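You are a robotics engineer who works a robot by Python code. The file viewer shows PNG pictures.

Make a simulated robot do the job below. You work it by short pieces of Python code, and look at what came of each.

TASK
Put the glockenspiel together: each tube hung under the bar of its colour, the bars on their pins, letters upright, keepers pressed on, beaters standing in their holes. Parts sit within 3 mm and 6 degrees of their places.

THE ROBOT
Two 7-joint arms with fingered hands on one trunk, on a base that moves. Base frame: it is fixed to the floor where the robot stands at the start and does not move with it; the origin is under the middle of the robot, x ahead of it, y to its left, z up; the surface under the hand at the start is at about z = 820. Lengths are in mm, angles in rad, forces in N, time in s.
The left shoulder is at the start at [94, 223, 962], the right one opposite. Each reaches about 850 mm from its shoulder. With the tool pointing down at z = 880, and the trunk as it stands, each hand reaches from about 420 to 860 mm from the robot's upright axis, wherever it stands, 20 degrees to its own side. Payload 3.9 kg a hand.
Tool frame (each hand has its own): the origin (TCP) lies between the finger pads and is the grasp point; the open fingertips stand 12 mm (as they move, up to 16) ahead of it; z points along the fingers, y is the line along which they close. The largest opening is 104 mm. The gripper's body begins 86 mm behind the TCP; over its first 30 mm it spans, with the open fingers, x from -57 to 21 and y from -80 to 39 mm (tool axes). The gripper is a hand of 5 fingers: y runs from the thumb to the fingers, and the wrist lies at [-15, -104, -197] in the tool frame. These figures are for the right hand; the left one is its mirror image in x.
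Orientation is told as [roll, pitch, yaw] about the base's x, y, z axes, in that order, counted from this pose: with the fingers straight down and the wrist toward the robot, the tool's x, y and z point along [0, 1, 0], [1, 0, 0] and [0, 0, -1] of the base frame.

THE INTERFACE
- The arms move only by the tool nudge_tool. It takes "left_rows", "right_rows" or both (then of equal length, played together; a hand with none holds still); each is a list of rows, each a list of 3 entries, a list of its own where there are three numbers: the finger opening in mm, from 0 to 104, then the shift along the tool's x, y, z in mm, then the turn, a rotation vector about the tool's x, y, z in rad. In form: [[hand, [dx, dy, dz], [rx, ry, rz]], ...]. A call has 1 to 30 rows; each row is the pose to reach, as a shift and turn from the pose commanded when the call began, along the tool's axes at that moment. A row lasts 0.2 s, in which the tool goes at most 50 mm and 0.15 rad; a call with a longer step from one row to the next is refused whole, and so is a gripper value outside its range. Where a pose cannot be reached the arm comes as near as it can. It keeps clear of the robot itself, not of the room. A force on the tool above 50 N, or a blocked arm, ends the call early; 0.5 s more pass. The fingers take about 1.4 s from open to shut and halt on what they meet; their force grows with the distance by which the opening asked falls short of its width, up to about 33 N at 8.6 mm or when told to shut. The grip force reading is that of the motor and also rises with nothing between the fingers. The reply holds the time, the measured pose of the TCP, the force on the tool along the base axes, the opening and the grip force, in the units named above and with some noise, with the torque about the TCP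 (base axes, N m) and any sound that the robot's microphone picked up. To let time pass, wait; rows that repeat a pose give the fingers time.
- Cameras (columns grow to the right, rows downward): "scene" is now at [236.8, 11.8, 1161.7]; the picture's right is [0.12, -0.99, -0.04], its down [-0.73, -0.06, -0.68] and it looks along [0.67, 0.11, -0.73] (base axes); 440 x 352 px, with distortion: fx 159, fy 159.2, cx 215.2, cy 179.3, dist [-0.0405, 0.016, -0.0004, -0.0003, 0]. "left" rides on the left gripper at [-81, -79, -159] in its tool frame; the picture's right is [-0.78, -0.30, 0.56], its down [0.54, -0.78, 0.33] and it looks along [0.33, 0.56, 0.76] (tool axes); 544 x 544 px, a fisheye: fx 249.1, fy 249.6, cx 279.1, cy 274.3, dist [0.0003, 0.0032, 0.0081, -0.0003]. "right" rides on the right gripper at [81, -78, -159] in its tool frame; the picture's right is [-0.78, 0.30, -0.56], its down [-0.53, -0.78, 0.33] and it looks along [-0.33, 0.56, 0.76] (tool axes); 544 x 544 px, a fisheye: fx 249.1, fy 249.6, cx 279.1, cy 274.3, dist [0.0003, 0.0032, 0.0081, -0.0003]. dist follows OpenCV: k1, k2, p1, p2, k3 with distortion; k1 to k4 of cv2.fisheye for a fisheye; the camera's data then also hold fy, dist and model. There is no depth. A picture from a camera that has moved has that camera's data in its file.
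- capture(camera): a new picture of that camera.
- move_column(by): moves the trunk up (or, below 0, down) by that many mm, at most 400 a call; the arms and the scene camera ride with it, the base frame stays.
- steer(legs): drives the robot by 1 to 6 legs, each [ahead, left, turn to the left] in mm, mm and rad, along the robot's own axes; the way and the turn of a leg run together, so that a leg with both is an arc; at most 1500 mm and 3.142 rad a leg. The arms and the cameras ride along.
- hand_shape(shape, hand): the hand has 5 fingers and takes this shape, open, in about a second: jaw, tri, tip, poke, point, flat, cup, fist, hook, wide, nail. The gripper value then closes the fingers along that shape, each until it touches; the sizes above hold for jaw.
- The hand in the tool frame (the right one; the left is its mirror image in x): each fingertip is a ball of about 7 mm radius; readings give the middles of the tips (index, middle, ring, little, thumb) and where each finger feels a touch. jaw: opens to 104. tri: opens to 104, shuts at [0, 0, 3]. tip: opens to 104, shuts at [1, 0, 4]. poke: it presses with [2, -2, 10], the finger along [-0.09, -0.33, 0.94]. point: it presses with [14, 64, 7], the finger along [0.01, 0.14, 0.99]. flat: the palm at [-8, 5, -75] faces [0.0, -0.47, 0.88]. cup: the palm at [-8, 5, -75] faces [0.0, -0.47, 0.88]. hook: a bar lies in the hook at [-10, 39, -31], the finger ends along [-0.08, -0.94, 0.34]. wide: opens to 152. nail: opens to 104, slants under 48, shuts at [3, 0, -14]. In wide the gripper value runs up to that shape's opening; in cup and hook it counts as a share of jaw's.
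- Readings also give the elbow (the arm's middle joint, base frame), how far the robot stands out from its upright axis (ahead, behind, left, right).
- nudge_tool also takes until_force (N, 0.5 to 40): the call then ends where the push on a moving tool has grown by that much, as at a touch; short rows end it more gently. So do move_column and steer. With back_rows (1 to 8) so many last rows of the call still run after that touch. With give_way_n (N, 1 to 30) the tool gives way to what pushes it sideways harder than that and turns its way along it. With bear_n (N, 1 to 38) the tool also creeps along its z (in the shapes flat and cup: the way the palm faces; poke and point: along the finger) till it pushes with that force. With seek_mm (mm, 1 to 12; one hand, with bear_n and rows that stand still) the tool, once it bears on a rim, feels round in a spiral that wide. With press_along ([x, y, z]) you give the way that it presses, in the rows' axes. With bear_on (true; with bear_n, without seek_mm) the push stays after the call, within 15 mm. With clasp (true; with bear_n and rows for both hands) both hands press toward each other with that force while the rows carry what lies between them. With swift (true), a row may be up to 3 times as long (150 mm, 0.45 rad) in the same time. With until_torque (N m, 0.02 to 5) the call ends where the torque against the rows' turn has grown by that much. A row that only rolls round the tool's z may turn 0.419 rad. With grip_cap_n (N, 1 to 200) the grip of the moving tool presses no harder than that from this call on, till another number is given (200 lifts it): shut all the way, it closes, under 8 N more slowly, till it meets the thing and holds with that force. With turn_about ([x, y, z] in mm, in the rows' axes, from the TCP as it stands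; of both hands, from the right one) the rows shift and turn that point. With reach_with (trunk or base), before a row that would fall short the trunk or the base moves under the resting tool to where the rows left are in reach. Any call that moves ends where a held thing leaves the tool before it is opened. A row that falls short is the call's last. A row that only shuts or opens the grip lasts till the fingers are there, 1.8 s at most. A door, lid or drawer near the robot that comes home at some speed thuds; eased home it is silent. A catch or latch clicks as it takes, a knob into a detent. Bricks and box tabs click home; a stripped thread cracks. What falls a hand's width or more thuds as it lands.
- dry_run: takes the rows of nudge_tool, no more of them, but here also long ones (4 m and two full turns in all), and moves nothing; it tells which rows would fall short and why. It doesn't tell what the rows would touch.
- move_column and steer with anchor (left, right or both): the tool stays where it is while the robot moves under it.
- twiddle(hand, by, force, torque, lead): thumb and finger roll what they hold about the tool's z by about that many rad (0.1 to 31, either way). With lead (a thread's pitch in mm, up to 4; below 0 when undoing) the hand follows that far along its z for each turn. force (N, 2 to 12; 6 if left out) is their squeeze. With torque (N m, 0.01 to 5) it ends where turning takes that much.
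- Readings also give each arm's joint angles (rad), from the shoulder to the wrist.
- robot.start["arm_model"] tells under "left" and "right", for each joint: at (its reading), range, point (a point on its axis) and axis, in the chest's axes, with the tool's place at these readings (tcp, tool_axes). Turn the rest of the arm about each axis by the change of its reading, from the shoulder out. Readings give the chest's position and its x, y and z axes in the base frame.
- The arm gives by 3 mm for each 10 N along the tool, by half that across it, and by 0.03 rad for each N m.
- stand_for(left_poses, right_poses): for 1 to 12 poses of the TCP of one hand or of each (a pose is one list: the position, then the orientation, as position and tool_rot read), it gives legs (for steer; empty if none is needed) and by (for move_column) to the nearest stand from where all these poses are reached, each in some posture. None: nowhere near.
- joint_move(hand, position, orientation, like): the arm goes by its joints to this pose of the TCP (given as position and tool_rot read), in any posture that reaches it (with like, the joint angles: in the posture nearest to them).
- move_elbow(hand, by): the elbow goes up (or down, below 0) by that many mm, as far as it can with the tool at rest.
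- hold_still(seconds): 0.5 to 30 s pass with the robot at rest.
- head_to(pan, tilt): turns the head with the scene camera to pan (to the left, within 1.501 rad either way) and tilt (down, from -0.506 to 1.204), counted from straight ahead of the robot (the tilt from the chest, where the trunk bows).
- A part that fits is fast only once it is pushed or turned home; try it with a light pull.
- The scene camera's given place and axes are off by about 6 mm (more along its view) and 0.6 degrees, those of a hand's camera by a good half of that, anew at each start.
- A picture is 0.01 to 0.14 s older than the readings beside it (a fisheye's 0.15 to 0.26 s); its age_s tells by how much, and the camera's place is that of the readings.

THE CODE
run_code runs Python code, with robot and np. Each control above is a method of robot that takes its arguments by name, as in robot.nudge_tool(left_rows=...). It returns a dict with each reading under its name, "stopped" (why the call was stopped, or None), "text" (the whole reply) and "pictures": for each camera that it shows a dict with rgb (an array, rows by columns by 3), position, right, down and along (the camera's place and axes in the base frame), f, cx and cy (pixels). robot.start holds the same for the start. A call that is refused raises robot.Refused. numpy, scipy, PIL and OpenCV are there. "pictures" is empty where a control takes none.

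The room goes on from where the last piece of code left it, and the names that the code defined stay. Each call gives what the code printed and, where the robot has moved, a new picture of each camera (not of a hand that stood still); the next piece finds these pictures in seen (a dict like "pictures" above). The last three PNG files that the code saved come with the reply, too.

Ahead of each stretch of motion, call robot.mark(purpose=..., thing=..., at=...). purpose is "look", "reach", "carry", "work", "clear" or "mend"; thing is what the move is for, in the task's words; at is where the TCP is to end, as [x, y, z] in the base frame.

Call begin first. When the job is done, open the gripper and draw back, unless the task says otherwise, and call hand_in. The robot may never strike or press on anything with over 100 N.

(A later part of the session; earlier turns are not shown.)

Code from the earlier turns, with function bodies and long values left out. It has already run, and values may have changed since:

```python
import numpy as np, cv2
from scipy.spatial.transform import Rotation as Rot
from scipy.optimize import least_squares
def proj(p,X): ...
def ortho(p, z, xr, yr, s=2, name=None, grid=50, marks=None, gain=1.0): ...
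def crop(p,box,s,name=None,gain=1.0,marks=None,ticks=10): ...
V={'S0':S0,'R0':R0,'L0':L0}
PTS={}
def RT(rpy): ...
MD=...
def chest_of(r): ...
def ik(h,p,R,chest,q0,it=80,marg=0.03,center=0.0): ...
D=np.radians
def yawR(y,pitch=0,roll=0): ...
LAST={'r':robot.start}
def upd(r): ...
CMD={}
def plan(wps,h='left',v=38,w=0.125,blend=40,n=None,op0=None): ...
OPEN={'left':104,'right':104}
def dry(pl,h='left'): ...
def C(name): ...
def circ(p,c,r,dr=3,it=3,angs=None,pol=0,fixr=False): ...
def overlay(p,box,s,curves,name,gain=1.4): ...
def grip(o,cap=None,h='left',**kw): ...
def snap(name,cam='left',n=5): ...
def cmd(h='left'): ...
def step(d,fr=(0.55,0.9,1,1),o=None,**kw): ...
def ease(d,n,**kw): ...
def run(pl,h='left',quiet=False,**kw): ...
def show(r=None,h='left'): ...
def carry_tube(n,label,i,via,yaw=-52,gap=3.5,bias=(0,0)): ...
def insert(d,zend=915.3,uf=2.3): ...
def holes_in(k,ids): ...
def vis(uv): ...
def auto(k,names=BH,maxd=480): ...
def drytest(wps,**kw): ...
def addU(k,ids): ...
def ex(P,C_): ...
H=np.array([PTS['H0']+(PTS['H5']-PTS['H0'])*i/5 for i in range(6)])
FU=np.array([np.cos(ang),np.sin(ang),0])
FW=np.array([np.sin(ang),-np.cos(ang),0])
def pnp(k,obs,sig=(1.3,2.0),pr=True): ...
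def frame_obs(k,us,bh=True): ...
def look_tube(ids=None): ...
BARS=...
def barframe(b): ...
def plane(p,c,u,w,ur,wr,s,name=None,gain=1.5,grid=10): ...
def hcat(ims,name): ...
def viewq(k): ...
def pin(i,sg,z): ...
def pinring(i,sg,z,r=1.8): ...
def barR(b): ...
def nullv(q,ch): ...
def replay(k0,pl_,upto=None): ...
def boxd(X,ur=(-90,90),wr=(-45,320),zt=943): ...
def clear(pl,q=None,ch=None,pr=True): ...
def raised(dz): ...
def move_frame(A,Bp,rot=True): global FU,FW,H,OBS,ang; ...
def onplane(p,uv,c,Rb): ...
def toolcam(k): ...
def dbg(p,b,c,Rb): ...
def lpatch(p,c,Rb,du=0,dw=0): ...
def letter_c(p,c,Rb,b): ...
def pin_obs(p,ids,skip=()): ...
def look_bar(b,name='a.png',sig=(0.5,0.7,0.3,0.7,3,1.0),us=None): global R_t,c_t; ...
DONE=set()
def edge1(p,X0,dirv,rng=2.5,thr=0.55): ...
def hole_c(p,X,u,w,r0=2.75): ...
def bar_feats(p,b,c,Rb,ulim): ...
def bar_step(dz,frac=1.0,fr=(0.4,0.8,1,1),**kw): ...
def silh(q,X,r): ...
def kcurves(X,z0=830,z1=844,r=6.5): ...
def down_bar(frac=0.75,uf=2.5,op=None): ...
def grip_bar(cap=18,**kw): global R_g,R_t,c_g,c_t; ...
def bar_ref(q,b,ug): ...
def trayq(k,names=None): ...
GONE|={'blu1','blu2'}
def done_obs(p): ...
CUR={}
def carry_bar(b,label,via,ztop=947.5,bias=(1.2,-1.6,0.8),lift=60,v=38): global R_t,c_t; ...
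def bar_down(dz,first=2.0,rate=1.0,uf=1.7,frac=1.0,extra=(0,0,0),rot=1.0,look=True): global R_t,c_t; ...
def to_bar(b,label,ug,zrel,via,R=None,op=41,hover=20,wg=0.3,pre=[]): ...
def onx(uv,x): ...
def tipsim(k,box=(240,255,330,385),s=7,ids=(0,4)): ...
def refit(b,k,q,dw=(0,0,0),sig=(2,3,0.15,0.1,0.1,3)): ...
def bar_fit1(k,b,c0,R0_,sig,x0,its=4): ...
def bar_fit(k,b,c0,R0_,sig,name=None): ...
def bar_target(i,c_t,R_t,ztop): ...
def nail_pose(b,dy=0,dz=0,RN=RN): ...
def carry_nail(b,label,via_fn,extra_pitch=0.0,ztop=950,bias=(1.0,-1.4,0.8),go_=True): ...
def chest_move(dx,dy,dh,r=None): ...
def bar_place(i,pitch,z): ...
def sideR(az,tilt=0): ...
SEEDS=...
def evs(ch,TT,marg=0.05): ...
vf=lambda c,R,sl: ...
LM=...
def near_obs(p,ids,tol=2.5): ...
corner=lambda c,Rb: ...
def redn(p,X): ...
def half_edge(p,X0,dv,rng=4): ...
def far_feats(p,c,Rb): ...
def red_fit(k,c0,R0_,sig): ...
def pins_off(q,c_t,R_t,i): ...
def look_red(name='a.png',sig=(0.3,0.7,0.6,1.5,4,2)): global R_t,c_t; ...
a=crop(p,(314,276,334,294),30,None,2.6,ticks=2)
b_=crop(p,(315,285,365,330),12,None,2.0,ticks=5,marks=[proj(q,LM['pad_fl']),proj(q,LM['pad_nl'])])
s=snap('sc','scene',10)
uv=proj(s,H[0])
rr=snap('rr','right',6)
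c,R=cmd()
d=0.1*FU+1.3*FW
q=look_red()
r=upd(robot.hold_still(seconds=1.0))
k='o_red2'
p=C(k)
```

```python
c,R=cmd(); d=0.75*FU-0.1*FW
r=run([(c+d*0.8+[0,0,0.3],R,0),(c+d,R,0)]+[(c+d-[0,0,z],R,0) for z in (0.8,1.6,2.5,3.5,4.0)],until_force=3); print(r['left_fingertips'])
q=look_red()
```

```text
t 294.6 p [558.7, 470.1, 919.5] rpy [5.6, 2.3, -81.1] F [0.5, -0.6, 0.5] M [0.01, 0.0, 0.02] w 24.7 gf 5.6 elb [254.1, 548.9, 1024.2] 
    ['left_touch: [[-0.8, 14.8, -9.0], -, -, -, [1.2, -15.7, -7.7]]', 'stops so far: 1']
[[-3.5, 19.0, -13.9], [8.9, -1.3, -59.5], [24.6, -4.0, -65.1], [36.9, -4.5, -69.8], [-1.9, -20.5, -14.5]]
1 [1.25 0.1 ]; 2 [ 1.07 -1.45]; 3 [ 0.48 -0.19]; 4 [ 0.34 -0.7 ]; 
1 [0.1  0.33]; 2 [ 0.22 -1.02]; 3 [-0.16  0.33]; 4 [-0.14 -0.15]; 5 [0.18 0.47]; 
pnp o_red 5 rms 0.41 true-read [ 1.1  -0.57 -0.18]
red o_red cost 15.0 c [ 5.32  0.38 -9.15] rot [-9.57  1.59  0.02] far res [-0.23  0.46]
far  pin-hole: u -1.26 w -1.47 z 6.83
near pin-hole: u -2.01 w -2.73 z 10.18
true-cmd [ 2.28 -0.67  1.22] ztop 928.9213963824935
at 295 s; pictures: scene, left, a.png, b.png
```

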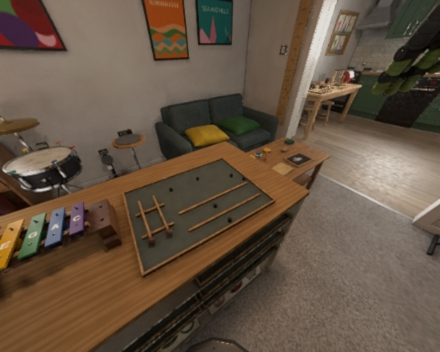

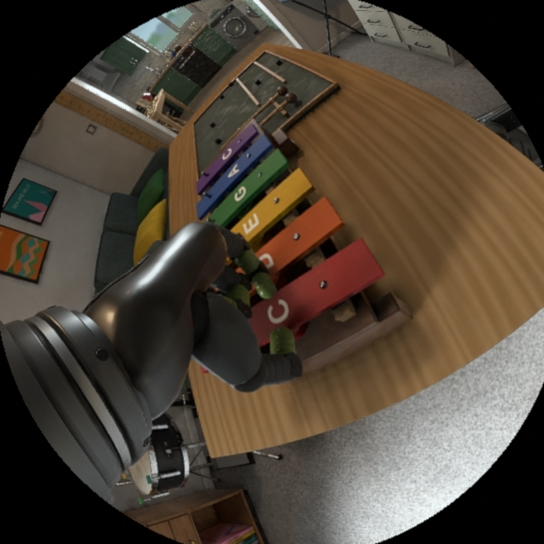

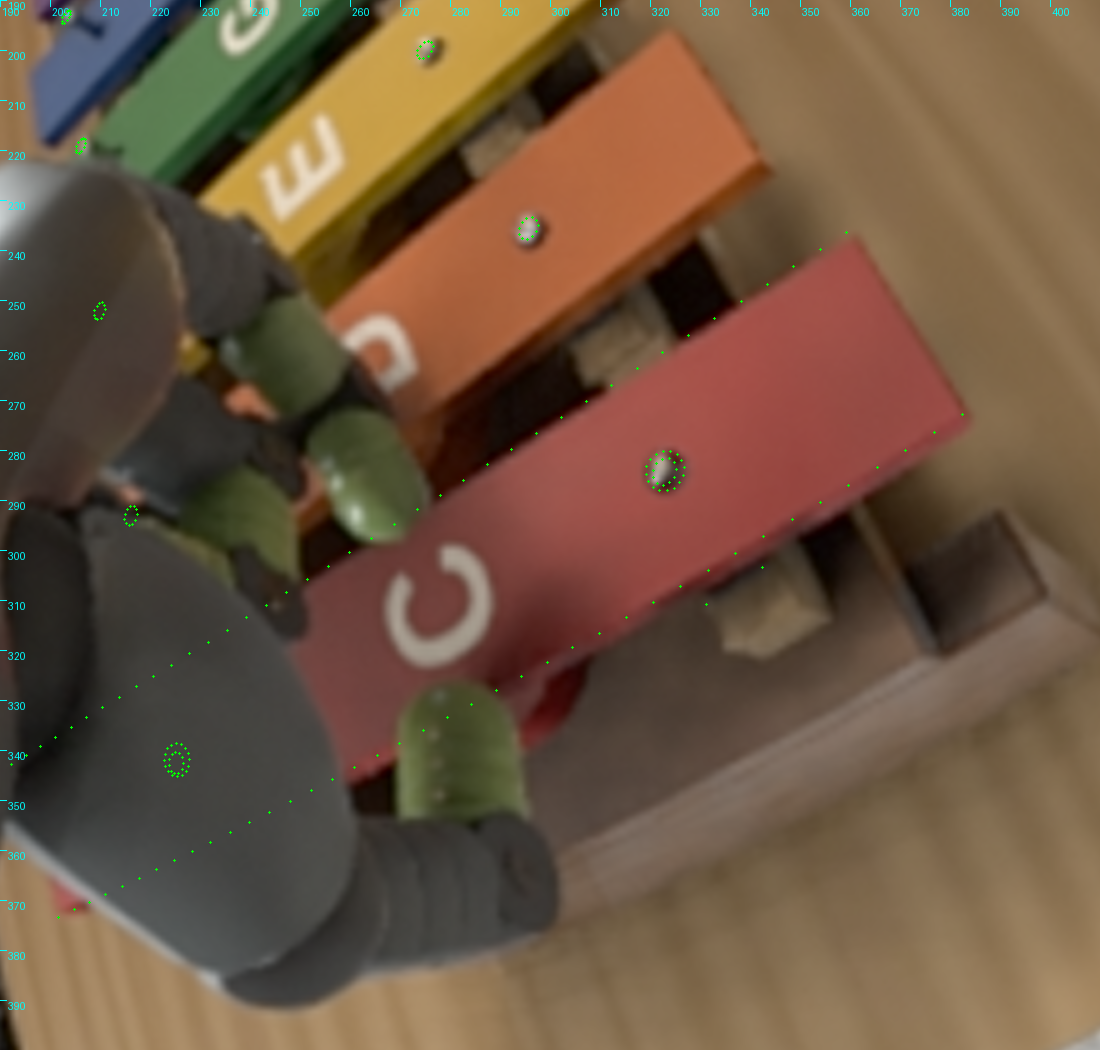

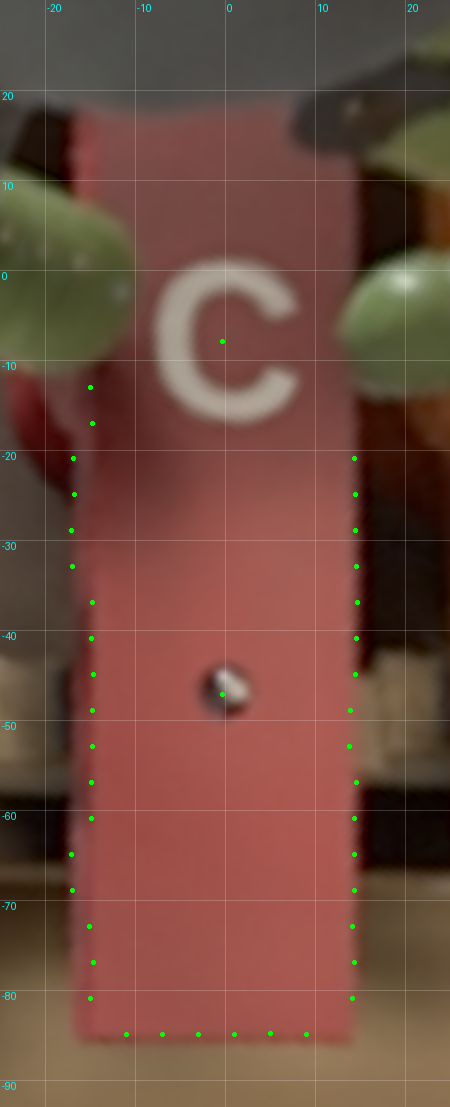

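```python
c,R=cmd(); piv=c-42*FU+[0,0,2]
pl=[]
for f in (0.25,0.5,0.75,0.95,1):
    dR=Rot.from_rotvec(-FW*D(6.0*f)).as_matrix(); pl.append((piv+dR@(c-piv)-0.3*f*FU-0.3*f*FW,dR@R,0))
print(pl[-1][0]-c,(pl[-1][1]).round(2)); clear(pl)
if pl[-1][0][2]<c[2]:
    r=run(pl,until_force=3); q=look_red()
```

```text
[-0.77  0.2  -4.38] [[ 0.99  0.15 -0.01]
 [ 0.15 -0.99  0.05]
 [-0.01 -0.05 -1.  ]]
elbow clearance (157, array([ 268.,  549., 1031.]), array([557., 470., 914.])) min z 1025 ik err 0.0 end q [1.97, 1.96, -1.48, 1.44, 2.03, -1.73, -1.27] [ 268.  549. 1031.]
t 296.1 p [557.6, 470.3, 918.8] rpy [0.7, 2.5, -81.4] F [0.4, -0.1, 0.7] M [-0.09, -0.03, -0.02] w 24.7 gf 6.5 elb [267.5, 547.6, 1034.2] STOP: stopped in row 5 (left hand): the force on the tool changed by as much as was asked; the commanded pose now li
    ['left_touch: [[-0.1, 17.5, -8.9], -, -, -, [0.6, -16.4, -7.4]]', 'stops so far: 1']
1 [-0.02 -0.94]; 2 [-0.21 -0.73]; 3 [-0.52 -1.18]; 4 [-0.32 -1.68]; 
1 [ 0.06 -0.  ]; 2 [0.05 0.37]; 3 [-0.21 -0.04]; 4 [ 0.01 -0.56]; 5 [-0.01 -0.53]; 
pnp o_red 5 rms 0.23 true-read [ 0.8  -0.49 -1.73]
red o_red cost 12.7 c [ 5.    0.2  -9.02] rot [-9.32  2.5   0.08] far res [-0.2  -0.02]
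far  pin-hole: u -0.36 w -0.77 z 12.88
near pin-hole: u -0.52 w -2.08 z 9.78
true-cmd [ 0.87 -0.39 -1.03] ztop 926.1306311674629
at 296 s; pictures: scene, left, a.png, b.png
```

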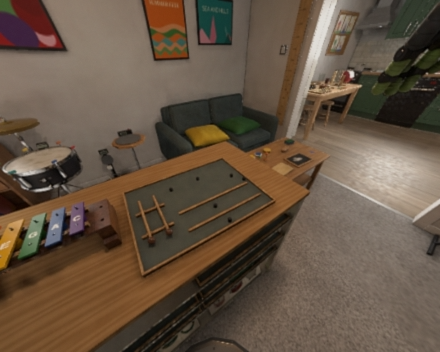

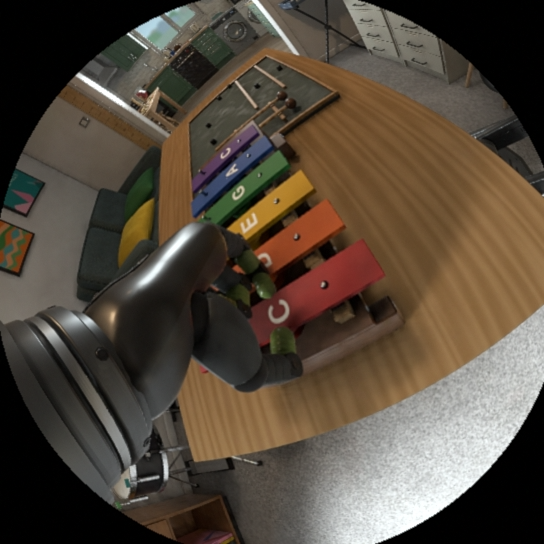

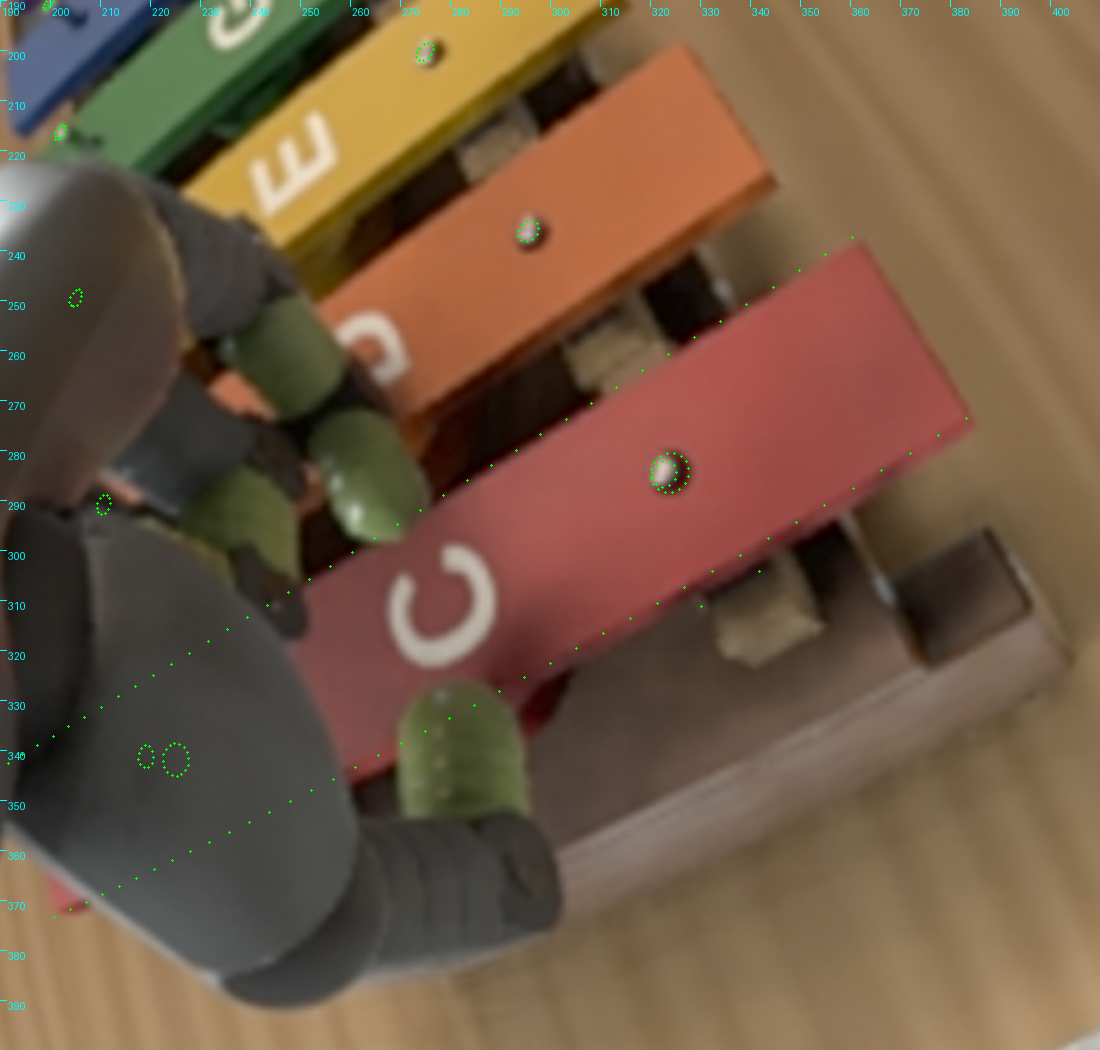

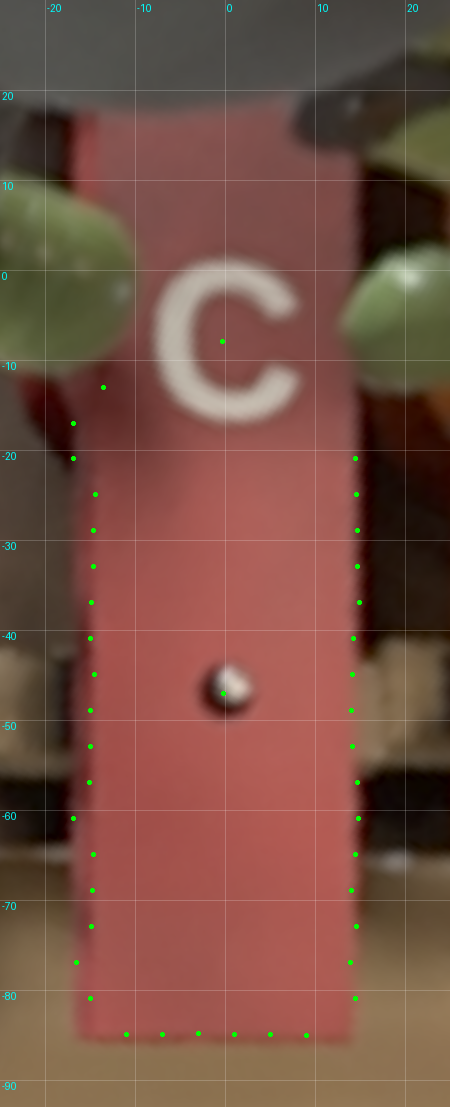

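```python
robot.mark(purpose='clear',thing='red bar',at=[558,470,975])
c,R=cmd(); t=c-1.5*FW+[0,0,0.5]
r=run([(t,R,33),(t,R,33)],grip_cap_n=200); print(r['left_fingertips'])
q=look_red(sig=(1,2,3,6,4,2))
ims=[]
for k,n,q_ in [('bd_grn','k1',None),('n4','k3',None),('n4','k4',None),('bd_yel','k4',None),('n5','k5',None)]:
    p=C(k); uv=proj(p,PTS[n]); print(k,n,uv)
    if vis(uv): ims.append(overlay(p,(int(uv[0])-22,int(uv[1])-22,int(uv[0])+22,int(uv[1])+22),8,kcurves(PTS[n]) if True else [],'t.png',2.0))
hcat(ims,'c.png')
```

```text
t 296.9 p [558.2, 473.2, 918.3] rpy [0.2, 2.6, -81.3] F [-0.1, 0.6, 1.1] M [-0.05, -0.05, -0.01] w 31.1 gf 0.2 elb [267.6, 543.4, 1029.5] 
    ['left_touch: [[-1.9, 33.4, -9.2], -, -, -, -]', 'stops so far: 1']
[[-2.5, 22.3, -13.3], [8.9, -1.3, -59.5], [24.6, -4.0, -65.1], [36.9, -4.5, -69.8], [-1.9, -24.8, -15.3]]
1 [0.63 0.28]; 2 [0.36 0.08]; 3 [-0.16  0.21]; 4 [-0.27 -0.12]; 
1 [ 0.24 -0.02]; 2 [ 0.15 -0.03]; 3 [-0.23  0.18]; 4 [-0.26 -0.11]; 5 [-0.21 -0.59]; 
pnp o_red 6 rms 0.31 true-read [ 0.42 -0.65 -0.37]
red o_red cost 7.4 c [ 4.84  1.83 -7.12] rot [-7.92  1.6  -0.06] far res [-0.09  0.44]
far  pin-hole: u -0.84 w 0.53 z 15.22
near pin-hole: u -0.90 w -0.90 z 9.78
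true-cmd [ 1.3   0.86 -0.67] ztop 924.978139830885
bd_grn k1 [285.14 394.61]
n4 k3 [380.2  417.91]
n4 k4 [465.44 464.68]
bd_yel k4 [449.13 449.49]
n5 k5 [383.88 439.82]
at 297 s; pictures: scene, left, b.png, t.png, c.png
```

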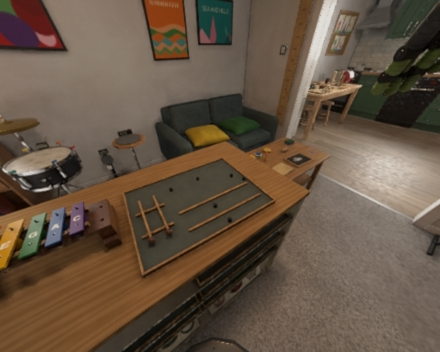

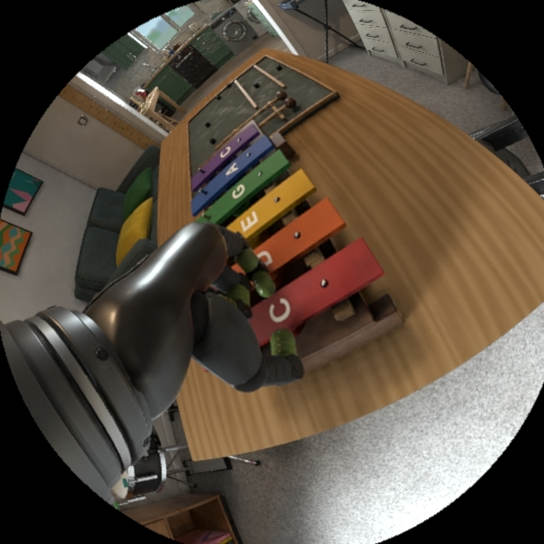

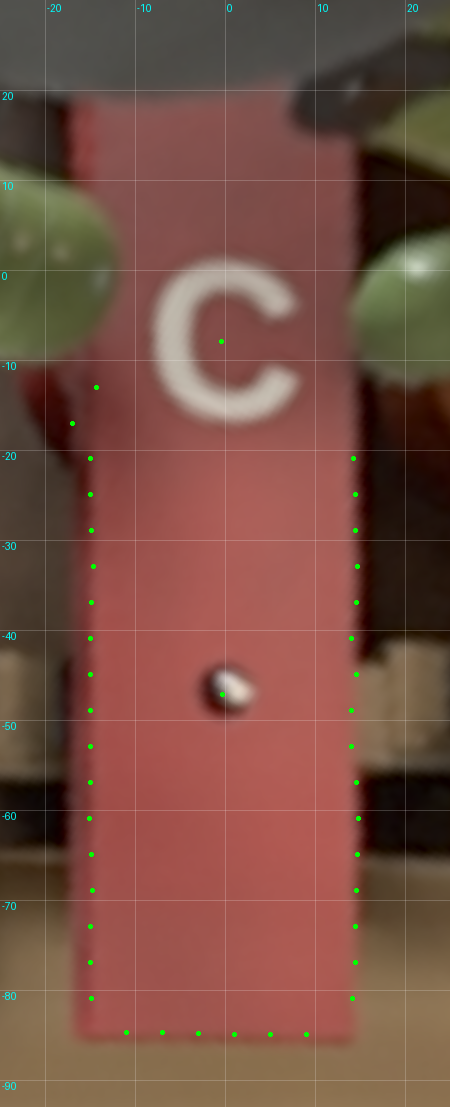

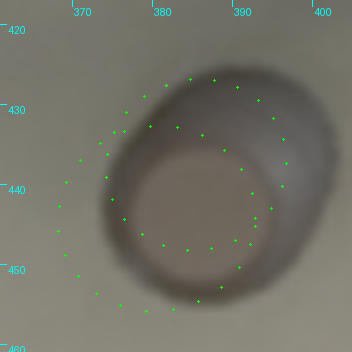

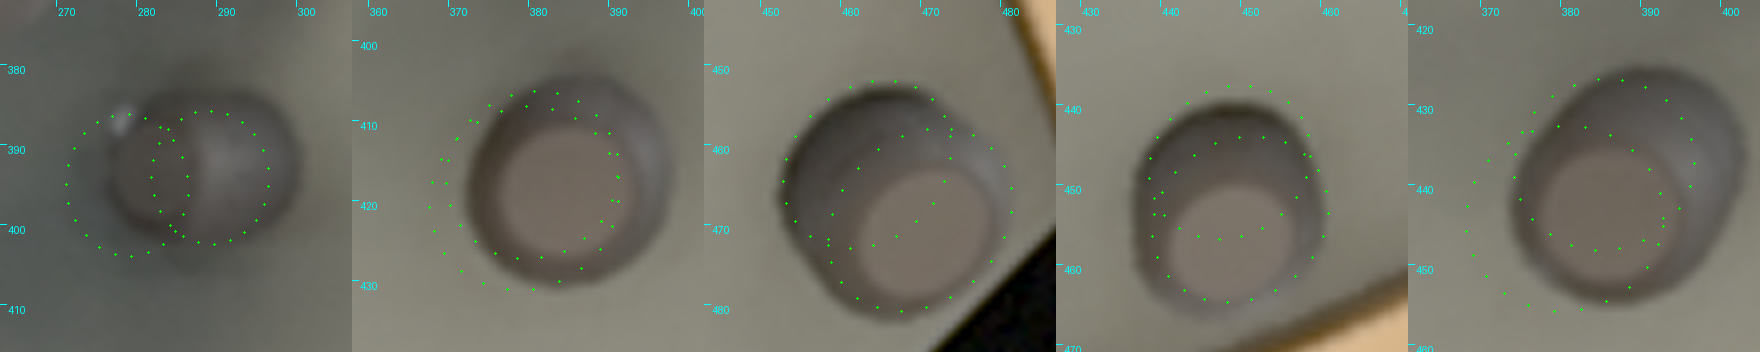

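```python
DONE.add(0); CUR.clear()
KS=dict(r=6.6,h1=10.5,r2=4.7,h=13.0)
def krings(X,A=np.eye(3),S=None,n=36):
    S=S or KS; a=np.linspace(0,2*np.pi,n,endpoint=False); cs=np.stack([np.cos(a),np.sin(a),0*a],1)
    return [X+(cs*r+[0,0,h])@A.T for r,h in ((S['r'],0),(S['r'],S['h1']),(S['r2'],S['h']))]
def support(p,X,A,S,dirs):
    uv=proj(p,np.concatenate(krings(X,A,S,48))); d=uv@dirs.T; j=d.argmax(0); return d.max(0),uv[j]
def kedges(p,X,A=np.eye(3),S=None,rng=3.5,n=36):
    S=S or KS; a=np.linspace(0,2*np.pi,n,endpoint=False); dirs=np.stack([np.cos(a),np.sin(a)],1); h,pt=support(p,X,A,S,dirs); out=[]
    g=cv2.GaussianBlur(p['rgb'].astype(np.float32),(0,0),0.4); t=np.arange(-rng,rng+.01,0.1)
    for dv,P0_ in zip(dirs,pt):
        uv=(P0_+np.outer(t,dv)).astype(np.float32); s=cv2.remap(g,uv[None,:,0],uv[None,:,1],cv2.INTER_CUBIC)[0]
        gr=np.gradient(np.sqrt(s.clip(1)),axis=0); m=gr[:,1]+0.6*(gr[:,1]-gr[:,2]).clip(0); j=m.argmax()
        if 0<j<len(t)-1 and m[j]>0.02: out.append((dv,uv[j]@dv,min(1,m[j]/0.08)))
    return out
def ktop(p,X,S=None):
    S=S or KS; c,rr,e=circ(p,X+[0,0,S['h']],S['r2'],dr=1.5,pol=-1); return c,rr,e
def kfit_felt(p,X,shape=False,pr=True):
    X=np.array([X[0],X[1],829.8]); S=dict(KS)
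    for it in range(4):
        E=kedges(p,X,S=S,rng=6 if it==0 else 3); dirs=np.array([e[0] for e in E]); hs=np.array([e[1] for e in E]); w=np.array([e[2] for e in E])
        def f(x):
            S2=dict(S,r=x[2],h1=x[3],h=x[4],r2=x[5]) if shape else S
            r_=(support(p,np.array([x[0],x[1],829.8]),np.eye(3),S2,dirs)[0]-hs)*w
            return np.concatenate([r_,(x[2:]-[KS['r'],KS['h1'],KS['h'],KS['r2']])/[1,4,4,2]]) if shape else r_
        s=least_squares(f,[X[0],X[1]]+([S['r'],S['h1'],S['h'],S['r2']] if shape else []),loss='cauchy',f_scale=0.4,diff_step=1e-4); X[:2]=s.x[:2]
        if shape: S.update(r=s.x[2],h1=s.x[3],h=s.x[4],r2=s.x[5])
    if pr: print(X,'med res %.2f'%np.median(np.abs(s.fun)),{k:round(v,2) for k,v in S.items()} if shape else '')
    return X,S
G0=set(GONE); ims=[]
for k,n,gone in [('bd_grn','k1',['pur','blu']),('bd_grn','k2',['pur','blu']),('bh_org','k3',['pur','blu','grn','yel']),('bh0_yel','k4',['pur','blu','grn']),('bh0_yel','k3',['pur','blu','grn']),('bh0_yel','k5',['pur','blu','grn']),('bh_red','k5',['pur','blu','grn','yel','org']),('bh_red','k2',['pur','blu','grn','yel','org'])]:
    p=C(k); names=[x for b in BARS if b not in gone and not (b=='org' and k=='bh_org') and not (b=='grn') for x in BARS[b][:2] if not (b=='org')]
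    q_=trayq(k,names); print(k,n,end=' '); X,S=kfit_felt(q_,PTS[n],True); c_,rr,e=ktop(q_,X,S); print('   top',c_,round(rr,2),round(e,2),PTS[n])
    uv=proj(q_,X+[0,0,6]); ims.append(overlay(q_,(int(uv[0])-19,int(uv[1])-19,int(uv[0])+19,int(uv[1])+19),6,krings(X,S=S),'t.png',2.0))
hcat(ims,'c.png')
```

```text
pnp bd_grn 2 rms 0.16 true-read [0.05 2.01 0.57]
bd_grn k1 [694.83 -41.28 829.8 ] med res 0.25 {'r': np.float64(7.09), 'h1': np.float64(11.45), 'r2': np.float64(4.7), 'h': np.float64(13.0)}
   top [694.82 -40.37 842.8 ] 4.18 0.08 [693.97 -40.31 835.63]
pnp bd_grn 2 rms 0.16 true-read [0.05 2.01 0.57]
bd_grn k2 [ 714.85 -165.05  829.8 ] med res 0.15 {'r': np.float64(7.26), 'h1': np.float64(10.22), 'r2': np.float64(4.7), 'h': np.float64(13.0)}
   top [ 714.84 -165.01  842.8 ] 4.54 0.06 [ 713.83 -164.22  836.09]
pnp bh_org 2 rms 0.05 true-read [-0.32  1.85  1.54]
bh_org k3 [ 668.63 -313.83  829.8 ] med res 0.19 {'r': np.float64(7.28), 'h1': np.float64(10.43), 'r2': np.float64(4.7), 'h': np.float64(13.0)}
   top [ 668.65 -313.77  842.8 ] 4.57 0.06 [ 668.4  -312.9   834.89]
pnp bh0_yel 3 rms 0.09 true-read [-0.02  1.94  0.86]
bh0_yel k4 [ 622.86 -351.95  829.8 ] med res 0.15 {'r': np.float64(7.19), 'h1': np.float64(10.54), 'r2': np.float64(4.7), 'h': np.float64(13.0)}
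   top [ 622.9  -351.89  842.8 ] 4.53 0.07 [ 622.93 -353.67  834.34]
pnp bh0_yel 3 rms 0.09 true-read [-0.02  1.94  0.86]
bh0_yel k3 [ 669.01 -314.    829.8 ] med res 0.19 {'r': np.float64(7.24), 'h1': np.float64(10.13), 'r2': np.float64(4.7), 'h': np.float64(13.0)}
   top [ 669.05 -313.9   842.8 ] 4.6 0.08 [ 668.4  -312.9   834.89]
pnp bh0_yel 3 rms 0.09 true-read [-0.02  1.94  0.86]
bh0_yel k5 [ 534.73 -170.27  829.8 ] med res 0.20 {'r': np.float64(7.09), 'h1': np.float64(10.11), 'r2': np.float64(4.7), 'h': np.float64(13.0)}
   top [ 535.38 -170.13  842.8 ] 3.28 0.16 [ 534.86 -169.68  834.66]
pnp bh_red 1 rms 0.03 true-read [1.4  0.43 0.85]
bh_red k5 [ 535.19 -170.21  829.8 ] med res 0.20 {'r': np.float64(7.2), 'h1': np.float64(11.18), 'r2': np.float64(4.7), 'h': np.float64(13.0)}
   top [ 535.03 -169.8   842.8 ] 4.5 0.06 [ 534.86 -169.68  834.66]
pnp bh_red 1 rms 0.03 true-read [1.4  0.43 0.85]
bh_red k2 [ 714.59 -165.51  829.8 ] med res 0.13 {'r': np.float64(6.95), 'h1': np.float64(10.8), 'r2': np.float64(4.71), 'h': np.float64(13.61)}
   top [ 713.19 -164.95  843.41] 3.52 0.21 [ 713.83 -164.22  836.09]
at 297 s; pictures: t.png, c.png
```

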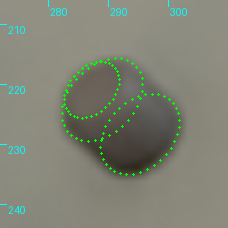

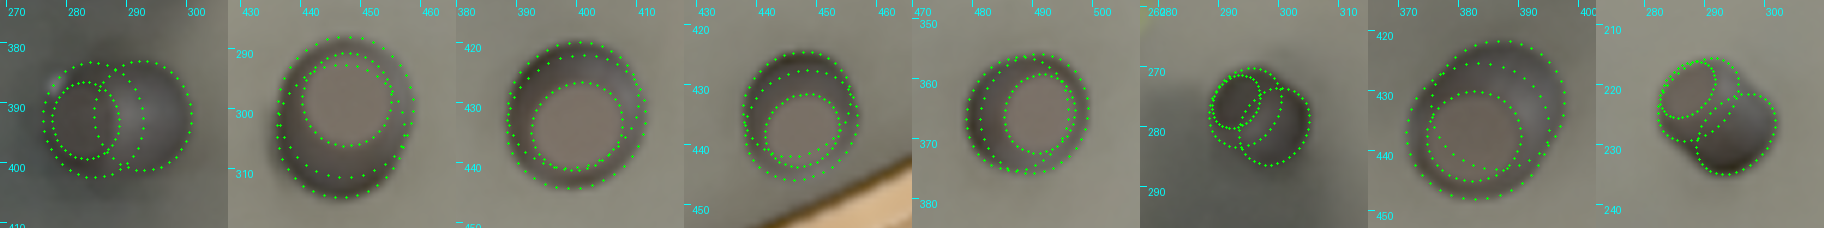

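```python
KS.update(r=7.1,h1=10.5,r2=4.55,h=13.0)
for n,xy in dict(k1=(694.8,-40.9),k2=(714.8,-165.1),k3=(668.8,-313.9),k4=(622.9,-352.0),k5=(535.0,-170.2)).items(): PTS[n]=np.array([*xy,829.8])
PTS['k6'][2]=829.8
ch=chest_of(LAST['r']); rg=MD['left']['rg']
def comfort(p,R):
    best=None
    for q0 in SEEDS[:2]:
        q_,e,a,ps=ik('left',p,R,ch,q0,it=40,marg=0.0)
        m=min((q_-rg[:,0]).min(),(rg[:,1]-q_).min()); d=min(boxd(ps[3]+(ps[j]-ps[3])*t) for j in (1,5) for t in (0,0.2,0.4))
        sc=(e+300*a>1,-min(m,0.3)-d/1000)
        if best is None or sc<best[0]: best=(sc,'%s m%.2f c%d'%('X' if sc[0] else '',m,d))
    return best[1]
for n in ['k1','k2','k3','k4','k5','k6']: print(n,[(y,comfort(PTS[n]+[0,0,12],yawR(y))) for y in (-83,-60,-40,-20,7,30)])
for i in (0,2,5): print(i,[(y,comfort(pin(i,1,960),yawR(y))) for y in (-83,-60,-40,-20,7,30)])
rr=snap('rr','right',6)
qq=trayq('bh0_yel',[x for b in ('yel','red') for x in BARS[b][:2]])
ortho(qq,836.5,(420,700),(-400,-120),3.5,'a.png',20,marks=[PTS[n] for n in ['k3','k4','k5','k6']],gain=1.4);
```

```text
k1 [(-83, ' m0.81 c114'), (-60, ' m0.71 c122'), (-40, ' m0.69 c125'), (-20, ' m0.71 c125'), (7, ' m0.59 c124'), (30, ' m0.36 c128')]
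k2 [(-83, ' m0.73 c115'), (-60, ' m0.73 c127'), (-40, ' m0.67 c137'), (-20, ' m0.69 c139'), (7, ' m0.66 c139'), (30, ' m0.46 c152')]
k3 [(-83, 'X m0.30 c156'), (-60, ' m0.35 c172'), (-40, ' m0.35 c178'), (-20, ' m0.23 c201'), (7, 'X m0.14 c221'), (30, 'X m0.00 c252')]
k4 [(-83, 'X m0.28 c181'), (-60, ' m0.28 c192'), (-40, ' m0.25 c195'), (-20, ' m0.04 c243'), (7, 'X m0.11 c231'), (30, 'X m0.00 c252')]
k5 [(-83, ' m0.72 c131'), (-60, ' m0.73 c135'), (-40, ' m0.71 c139'), (-20, ' m0.60 c141'), (7, ' m0.31 c142'), (30, ' m0.11 c143')]
k6 [(-83, ' m0.65 c142'), (-60, ' m0.57 c142'), (-40, ' m0.57 c146'), (-20, ' m0.45 c148'), (7, ' m0.18 c152'), (30, ' m0.01 c159')]
0 [(-83, ' m0.12 c150'), (-60, ' m0.33 c159'), (-40, ' m0.48 c165'), (-20, ' m0.54 c170'), (7, ' m0.51 c172'), (30, ' m0.36 c168')]
2 [(-83, ' m0.31 c145'), (-60, ' m0.49 c148'), (-40, ' m0.59 c153'), (-20, ' m0.59 c158'), (7, ' m0.47 c163'), (30, ' m0.25 c161')]
5 [(-83, ' m0.57 c143'), (-60, ' m0.70 c145'), (-40, ' m0.57 c148'), (-20, ' m0.47 c150'), (7, ' m0.37 c146'), (30, ' m0.13 c148')]
pnp bh0_yel 3 rms 0.09 true-read [-0.02  1.94  0.86]
at 297 s; pictures: a.png
```

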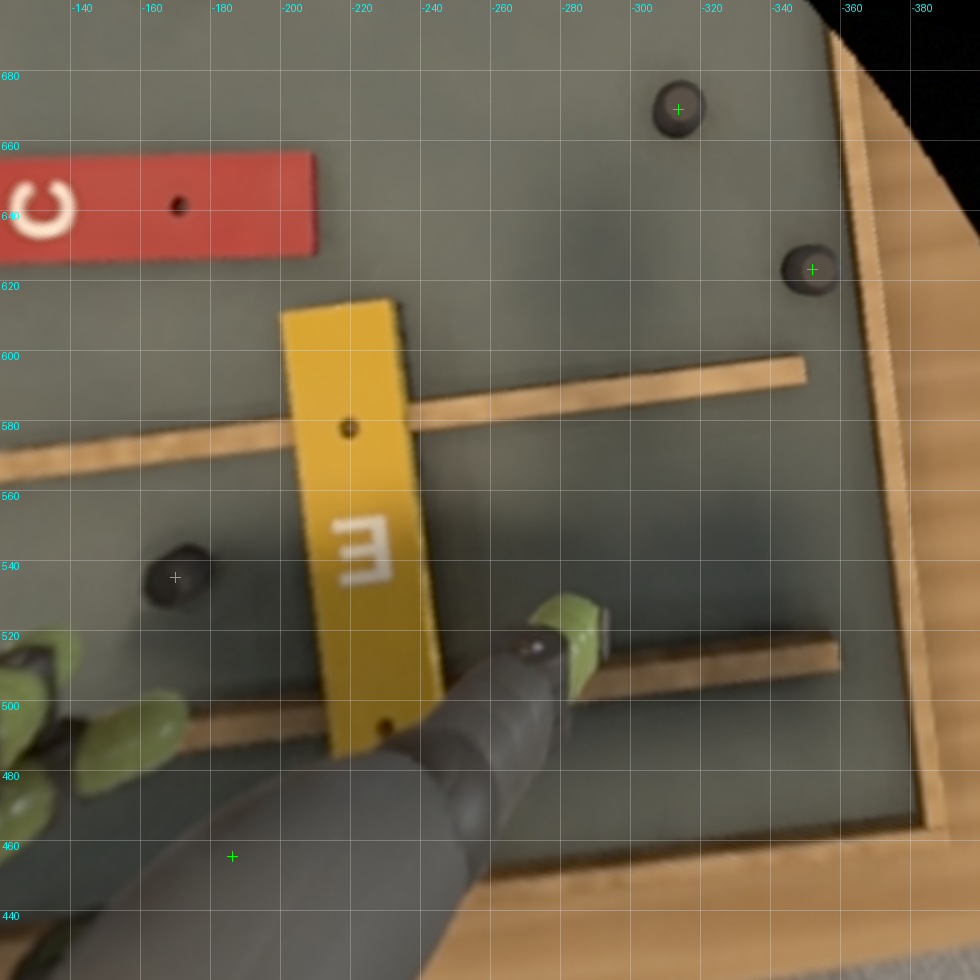

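```python
KG={}; KOFF=np.array([0.2,1.8,12.4])   # keeper's foot in the tool at the grip
def kview(k,X,A=np.eye(3),p=None,name=None,s=9,box=(250,270,330,360)):
    p=p or toolcam(k); return overlay(p,box,s,krings(X,A),name or 't.png',2.0)
def klook(n,k):
    snap(k); p=C(k); P=np.array(V[k]['read']['left_position']); Rr_=RT(V[k]['read']['left_tool_rot'])
    # the felt is about 0.8 lower against the camera than the reading says
    p2=dict(p); p2['position']=p['position']+[0,0,0.8]; P=P+[0,0,0.8]
    X,_=kfit_felt(p2,PTS[n]-KG.get('e',0)); KG['e']=PTS[n]-X; t=Rr_.T@(X-P); print('keeper in tool',t,'true-read',KG['e'],'read-cmd',P-[0,0,0.8]-cmd()[0])
    KG.update(t=t,d=Rr_@(t-KOFF)); kview(k,X,p=p2,name='a.png'); return t
def to_keeper(n,yaw,via,shape=None,op=28,hover=19,v=44):
    R=yawR(yaw); G=PTS[n]-R@KOFF; KG.update(n=n,R=R,G=G,op=op); KG.pop('e',None); Gc=G+[-0.5,-1.0,-0.3]
    if shape: pl=plan(via+[(Gc+[0,0,42],R,100)],blend=25,v=v,w=0.135)
    else: pl=plan(via+[(Gc+[0,0,hover+38],R,op),(Gc+[0,0,hover+1],R,op)],blend=25,v=v,w=0.135)+[(Gc+[0,0,hover],R,op)]*2
    print(len(pl)); cl,e,_=clear(pl+[(G,R,op)]); d=dry(pl+[(G,R,op)])
    if cl>105 and 'every row' in d['text']:
        robot.mark(purpose='reach',thing='keeper',at=G.round().tolist()); r=run(pl)
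        if r['stopped']: return r
        if shape:
            r=upd(robot.hand_shape(shape=shape,hand='left')); OPEN['left']=104; c=cmd()[0]; t=Gc+[0,0,hover]
            r=run([(c+(t-c)*f,R,o) for f,o in [(0.1,86),(0.28,68),(0.5,50),(0.72,35),(0.9,op),(1,op),(1,op)]],until_force=3)
        print(r['left_fingertips']); klook(n,'kh_'+n)
c,R=cmd()
to_keeper('k1',-20,[(c+[0,0,12],R,33),(c+[0,-8,48],yawR(-80),36),(np.array([640,150,975.]),yawR(-40),70)],shape='tri')
```

```text
15
elbow clearance (100, array([ 514.,  300., 1045.]), array([693., -40., 842.])) min z 1032 ik err 0.0 end q [1.69, 0.83, -1.56, 1.62, 0.97, -1.23, 1.1] [ 514.  300. 1045.]
dry: every row is in reach
left fingertips at the last pose, as now bent (base frame): [[715.0, -49.0, 850.0], [697.0, -30.0, 896.0], [700.0, -15.0, 902.0], [703.0, -3.0, 907.0], [671.0, -33.0, 852.0]]
at 297 s; pictures: scene
```

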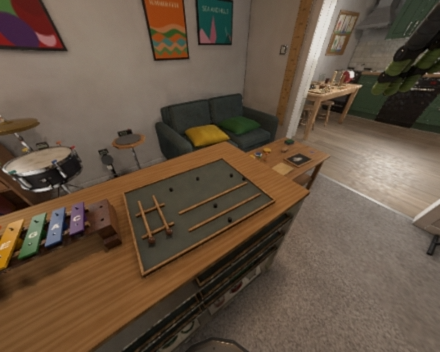

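```python
def fix_elbow(G,R,want=118):
    cl,e,_=clear([(G,R,0)],pr=False)
    if cl<want-8:
        keep=CMD.get('left'); r=upd(robot.move_elbow(hand='left',by=float(min(70,want+15-cl)))); show(r); CMD.pop('left',None); print('clearance now',clear([(G,R,0)],pr=False)[0])
def to_keeper(n,yaw,via,shape=None,op=28,hover=19,v=44):
    R=yawR(yaw); G=PTS[n]-R@KOFF; KG.update(n=n,R=R,G=G,op=op); KG.pop('e',None); Gc=G+[-0.5,-1.0,-0.3]
    if shape: pl=plan(via+[(Gc+[0,0,42],R,100)],blend=25,v=v,w=0.135)
    else: pl=plan(via+[(Gc+[0,0,hover+38],R,op),(Gc+[0,0,hover+1],R,op)],blend=25,v=v,w=0.135)+[(Gc+[0,0,hover],R,op)]*2
    print(len(pl)); cl,e,_=clear(pl+([] if shape else [(G,R,op)])); d=dry(pl+[(G,R,op)])
    if cl>105 and 'every row' in d['text']:
        robot.mark(purpose='reach',thing='keeper',at=G.round().tolist()); r=run(pl)
        if r['stopped']: return r
        if shape:
            fix_elbow(G,R)
            r=upd(robot.hand_shape(shape=shape,hand='left')); OPEN['left']=104; c=cmd()[0]; t=Gc+[0,0,hover]
            r=run([(c+(t-c)*f,R,o) for f,o in [(0.1,86),(0.28,68),(0.5,50),(0.72,35),(0.9,op),(1,op),(1,op)]],until_force=3)
        print(r['left_fingertips']); klook(n,'kh_'+n)
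to_keeper('k1',-20,[(c+[0,0,12],R,33),(c+[0,-8,48],yawR(-80),36),(np.array([640,150,975.]),yawR(-40),70)],shape='tri')
```

```text
15
elbow clearance (119, array([ 514.,  298., 1062.]), array([693., -41., 884.])) min z 1032 ik err 0.0 end q [1.75, 0.82, -1.53, 1.62, 1.04, -1.29, 1.06] [ 514.  298. 1062.]
dry: every row is in reach
left fingertips at the last pose, as now bent (base frame): [[715.0, -49.0, 850.0], [697.0, -30.0, 896.0], [700.0, -15.0, 902.0], [703.0, -3.0, 907.0], [671.0, -33.0, 852.0]]
t 301.2 p [695.4, -41.0, 877.0] rpy [0.1, 0.8, -19.6] F [-0.8, 0.5, 0.7] M [0.01, 0.04, -0.01] w 90.8 gf 0.1 elb [515.0, 298.6, 1059.6] 
    ['stops so far: 1']
t 302.0 p [695.7, -41.2, 876.8] rpy [0.1, 0.9, -19.6] F [-0.5, -0.6, 0.9] M [0.0, -0.02, -0.03] w 90.8 gf 0.0 elb [514.3, 299.6, 1088.9] 
    ['stops so far: 1']
clearance now 117
t 304.8 p [691.1, -40.2, 861.3] rpy [-0.1, -0.1, -20.3] F [-0.1, 0.1, 0.4] M [0.0, -0.02, 0.03] w 26.3 gf 0.0 elb [511.9, 302.2, 1080.5] 
    ['stops so far: 1']
[[-7.4, 20.5, 4.5], [8.4, 20.0, 4.3], [24.7, -7.2, -55.6], [36.6, -8.6, -62.3], [-0.2, -21.8, 3.0]]
[694.14 -42.13 829.8 ] med res 0.21 
keeper in tool [-0.72  3.49 32.3 ] true-read [0.66 1.23 0.  ] read-cmd [-1.44  1.27  0.4 ]
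at 305 s; pictures: scene, left, a.png
```

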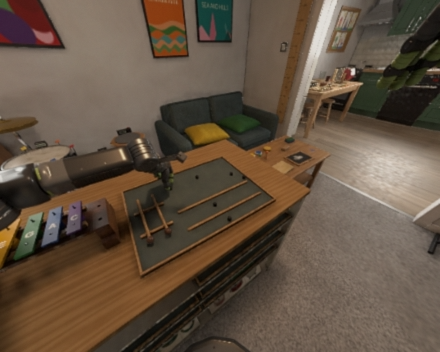

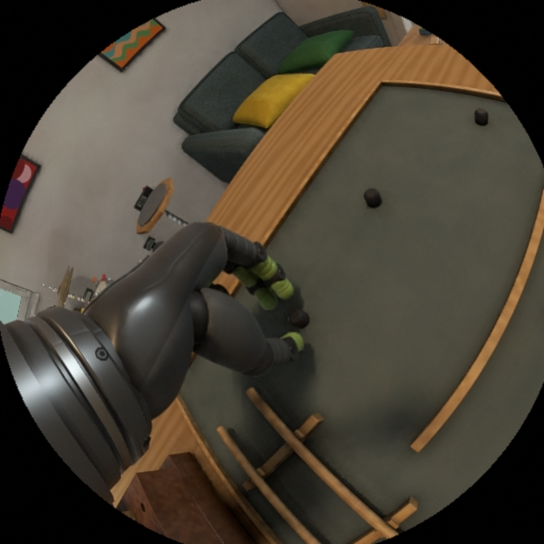

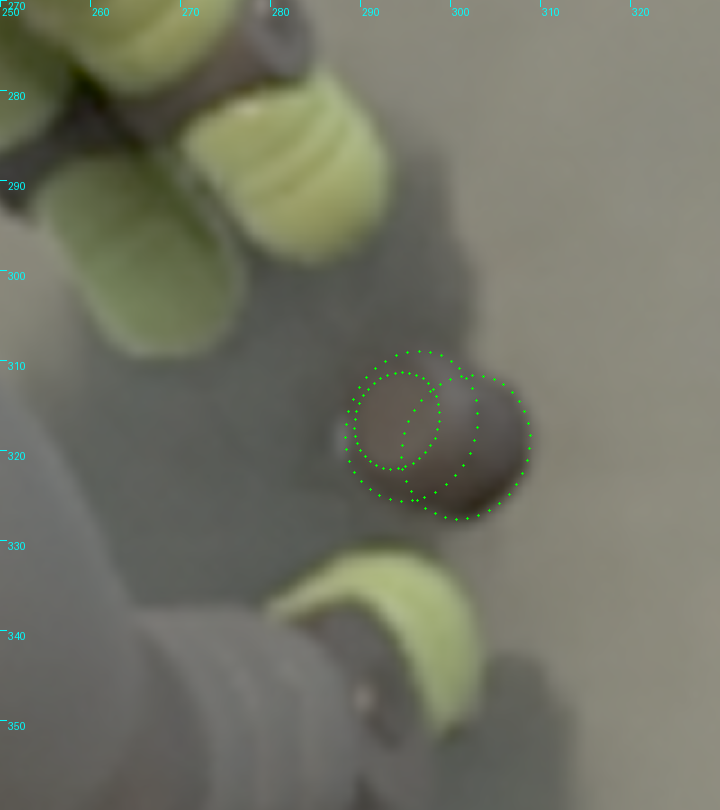

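```python
KOFF=np.array([0.2,1.2,12.4])
def down_keeper(frac=0.85):
    c,R=cmd(); d=R@(KG['t']-KOFF); op=OPEN['left']
    r=run([(c+d*[frac*min(1,2*f),frac*min(1,2*f),f],R,op) for f in (0.2,0.48,0.74,0.92,1,1)],until_force=2.5)
    return klook(KG['n'],'kd_'+KG['n'])
t=down_keeper()
```

```text
t 306.2 p [692.7, -41.8, 842.5] rpy [-0.1, -0.1, -20.3] F [0.1, 0.0, 0.3] M [-0.04, 0.01, 0.01] w 26.3 gf 0.1 elb [513.4, 299.4, 1071.6] 
    ['stops so far: 1']
[693.51 -42.16 829.8 ] med res 0.36 
keeper in tool [-0.05  0.87 13.5 ] true-read [1.29 1.26 0.  ] read-cmd [-1.4   1.07  1.5 ]
at 306 s; pictures: scene, left, a.png
```

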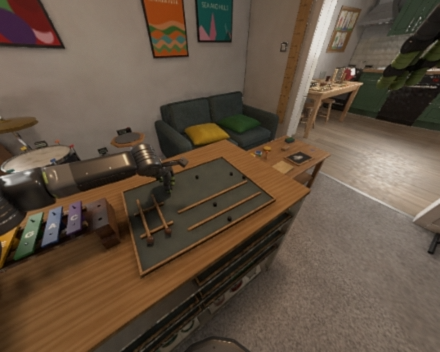

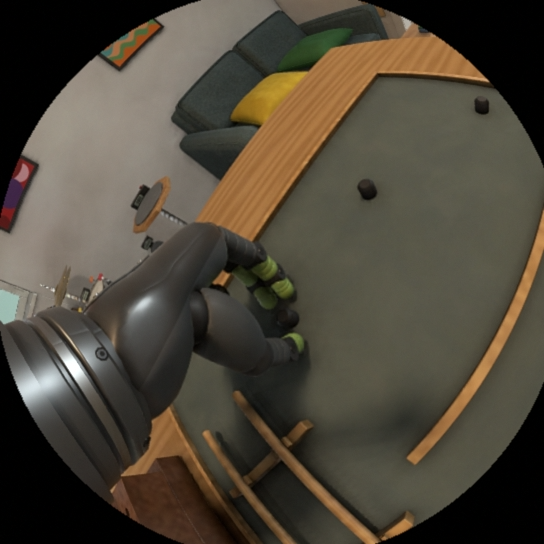

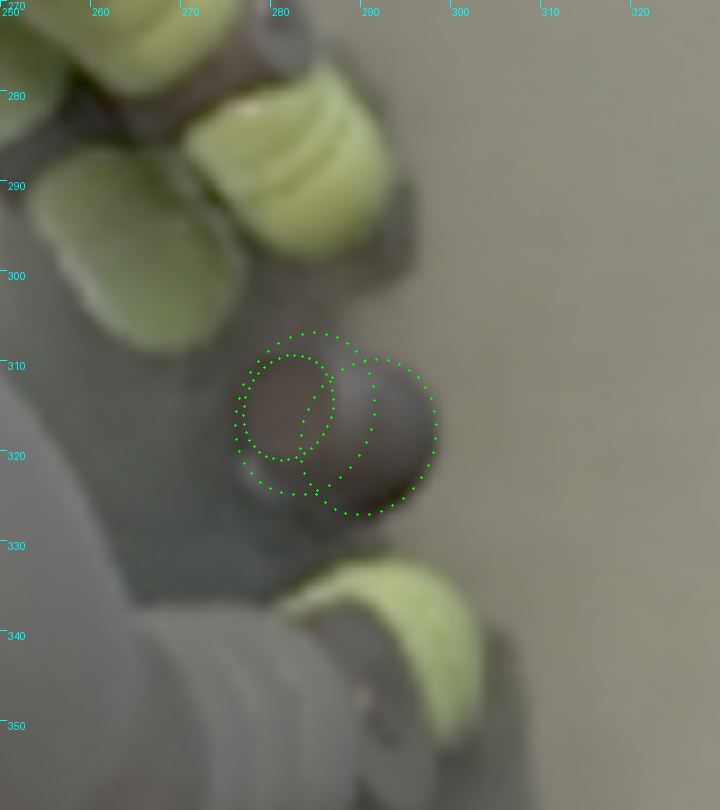

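```python
def grip_keeper(cap=10,frac=0.7):
    c,R=cmd(); d=R@((KG['t']-KOFF)*[frac,frac,1])
    if np.linalg.norm(d)>0.5: run([(c+d,R,OPEN['left']-4)],quiet=True,grip_cap_n=cap)
    r=grip(0,cap); print(r['left_fingertips']); k='kg_'+KG['n']; snap(k); return k
k=grip_keeper()
AT=np.diag([1,-1,-1.])
hcat([kview(k,KOFF,AT),crop(toolcam(k),(250,270,330,360),9,None,2.0)],'a.png')
```

```text
t 308.3 p [692.6, -42.2, 841.5] rpy [-0.1, -0.1, -20.3] F [0.1, 0.1, 0.7] M [0.01, 0.0, 0.02] w 5.7 gf 7.1 elb [515.7, 299.1, 1068.0] 
    ['left_mean force: [0.0, 0.07, -0.05]', 'left_touch: [[-6.3, 5.3, 4.0], [4.0, 6.1, 4.3], -, -, [0.6, -5.4, 3.8]]', 'stops so far: 1']
[[-8.5, 11.4, 4.1], [8.2, 9.7, 5.6], [25.1, -7.7, -56.9], [35.7, -7.6, -63.1], [0.0, -11.2, 3.4]]
at 308 s; pictures: scene, left, t.png, a.png
```

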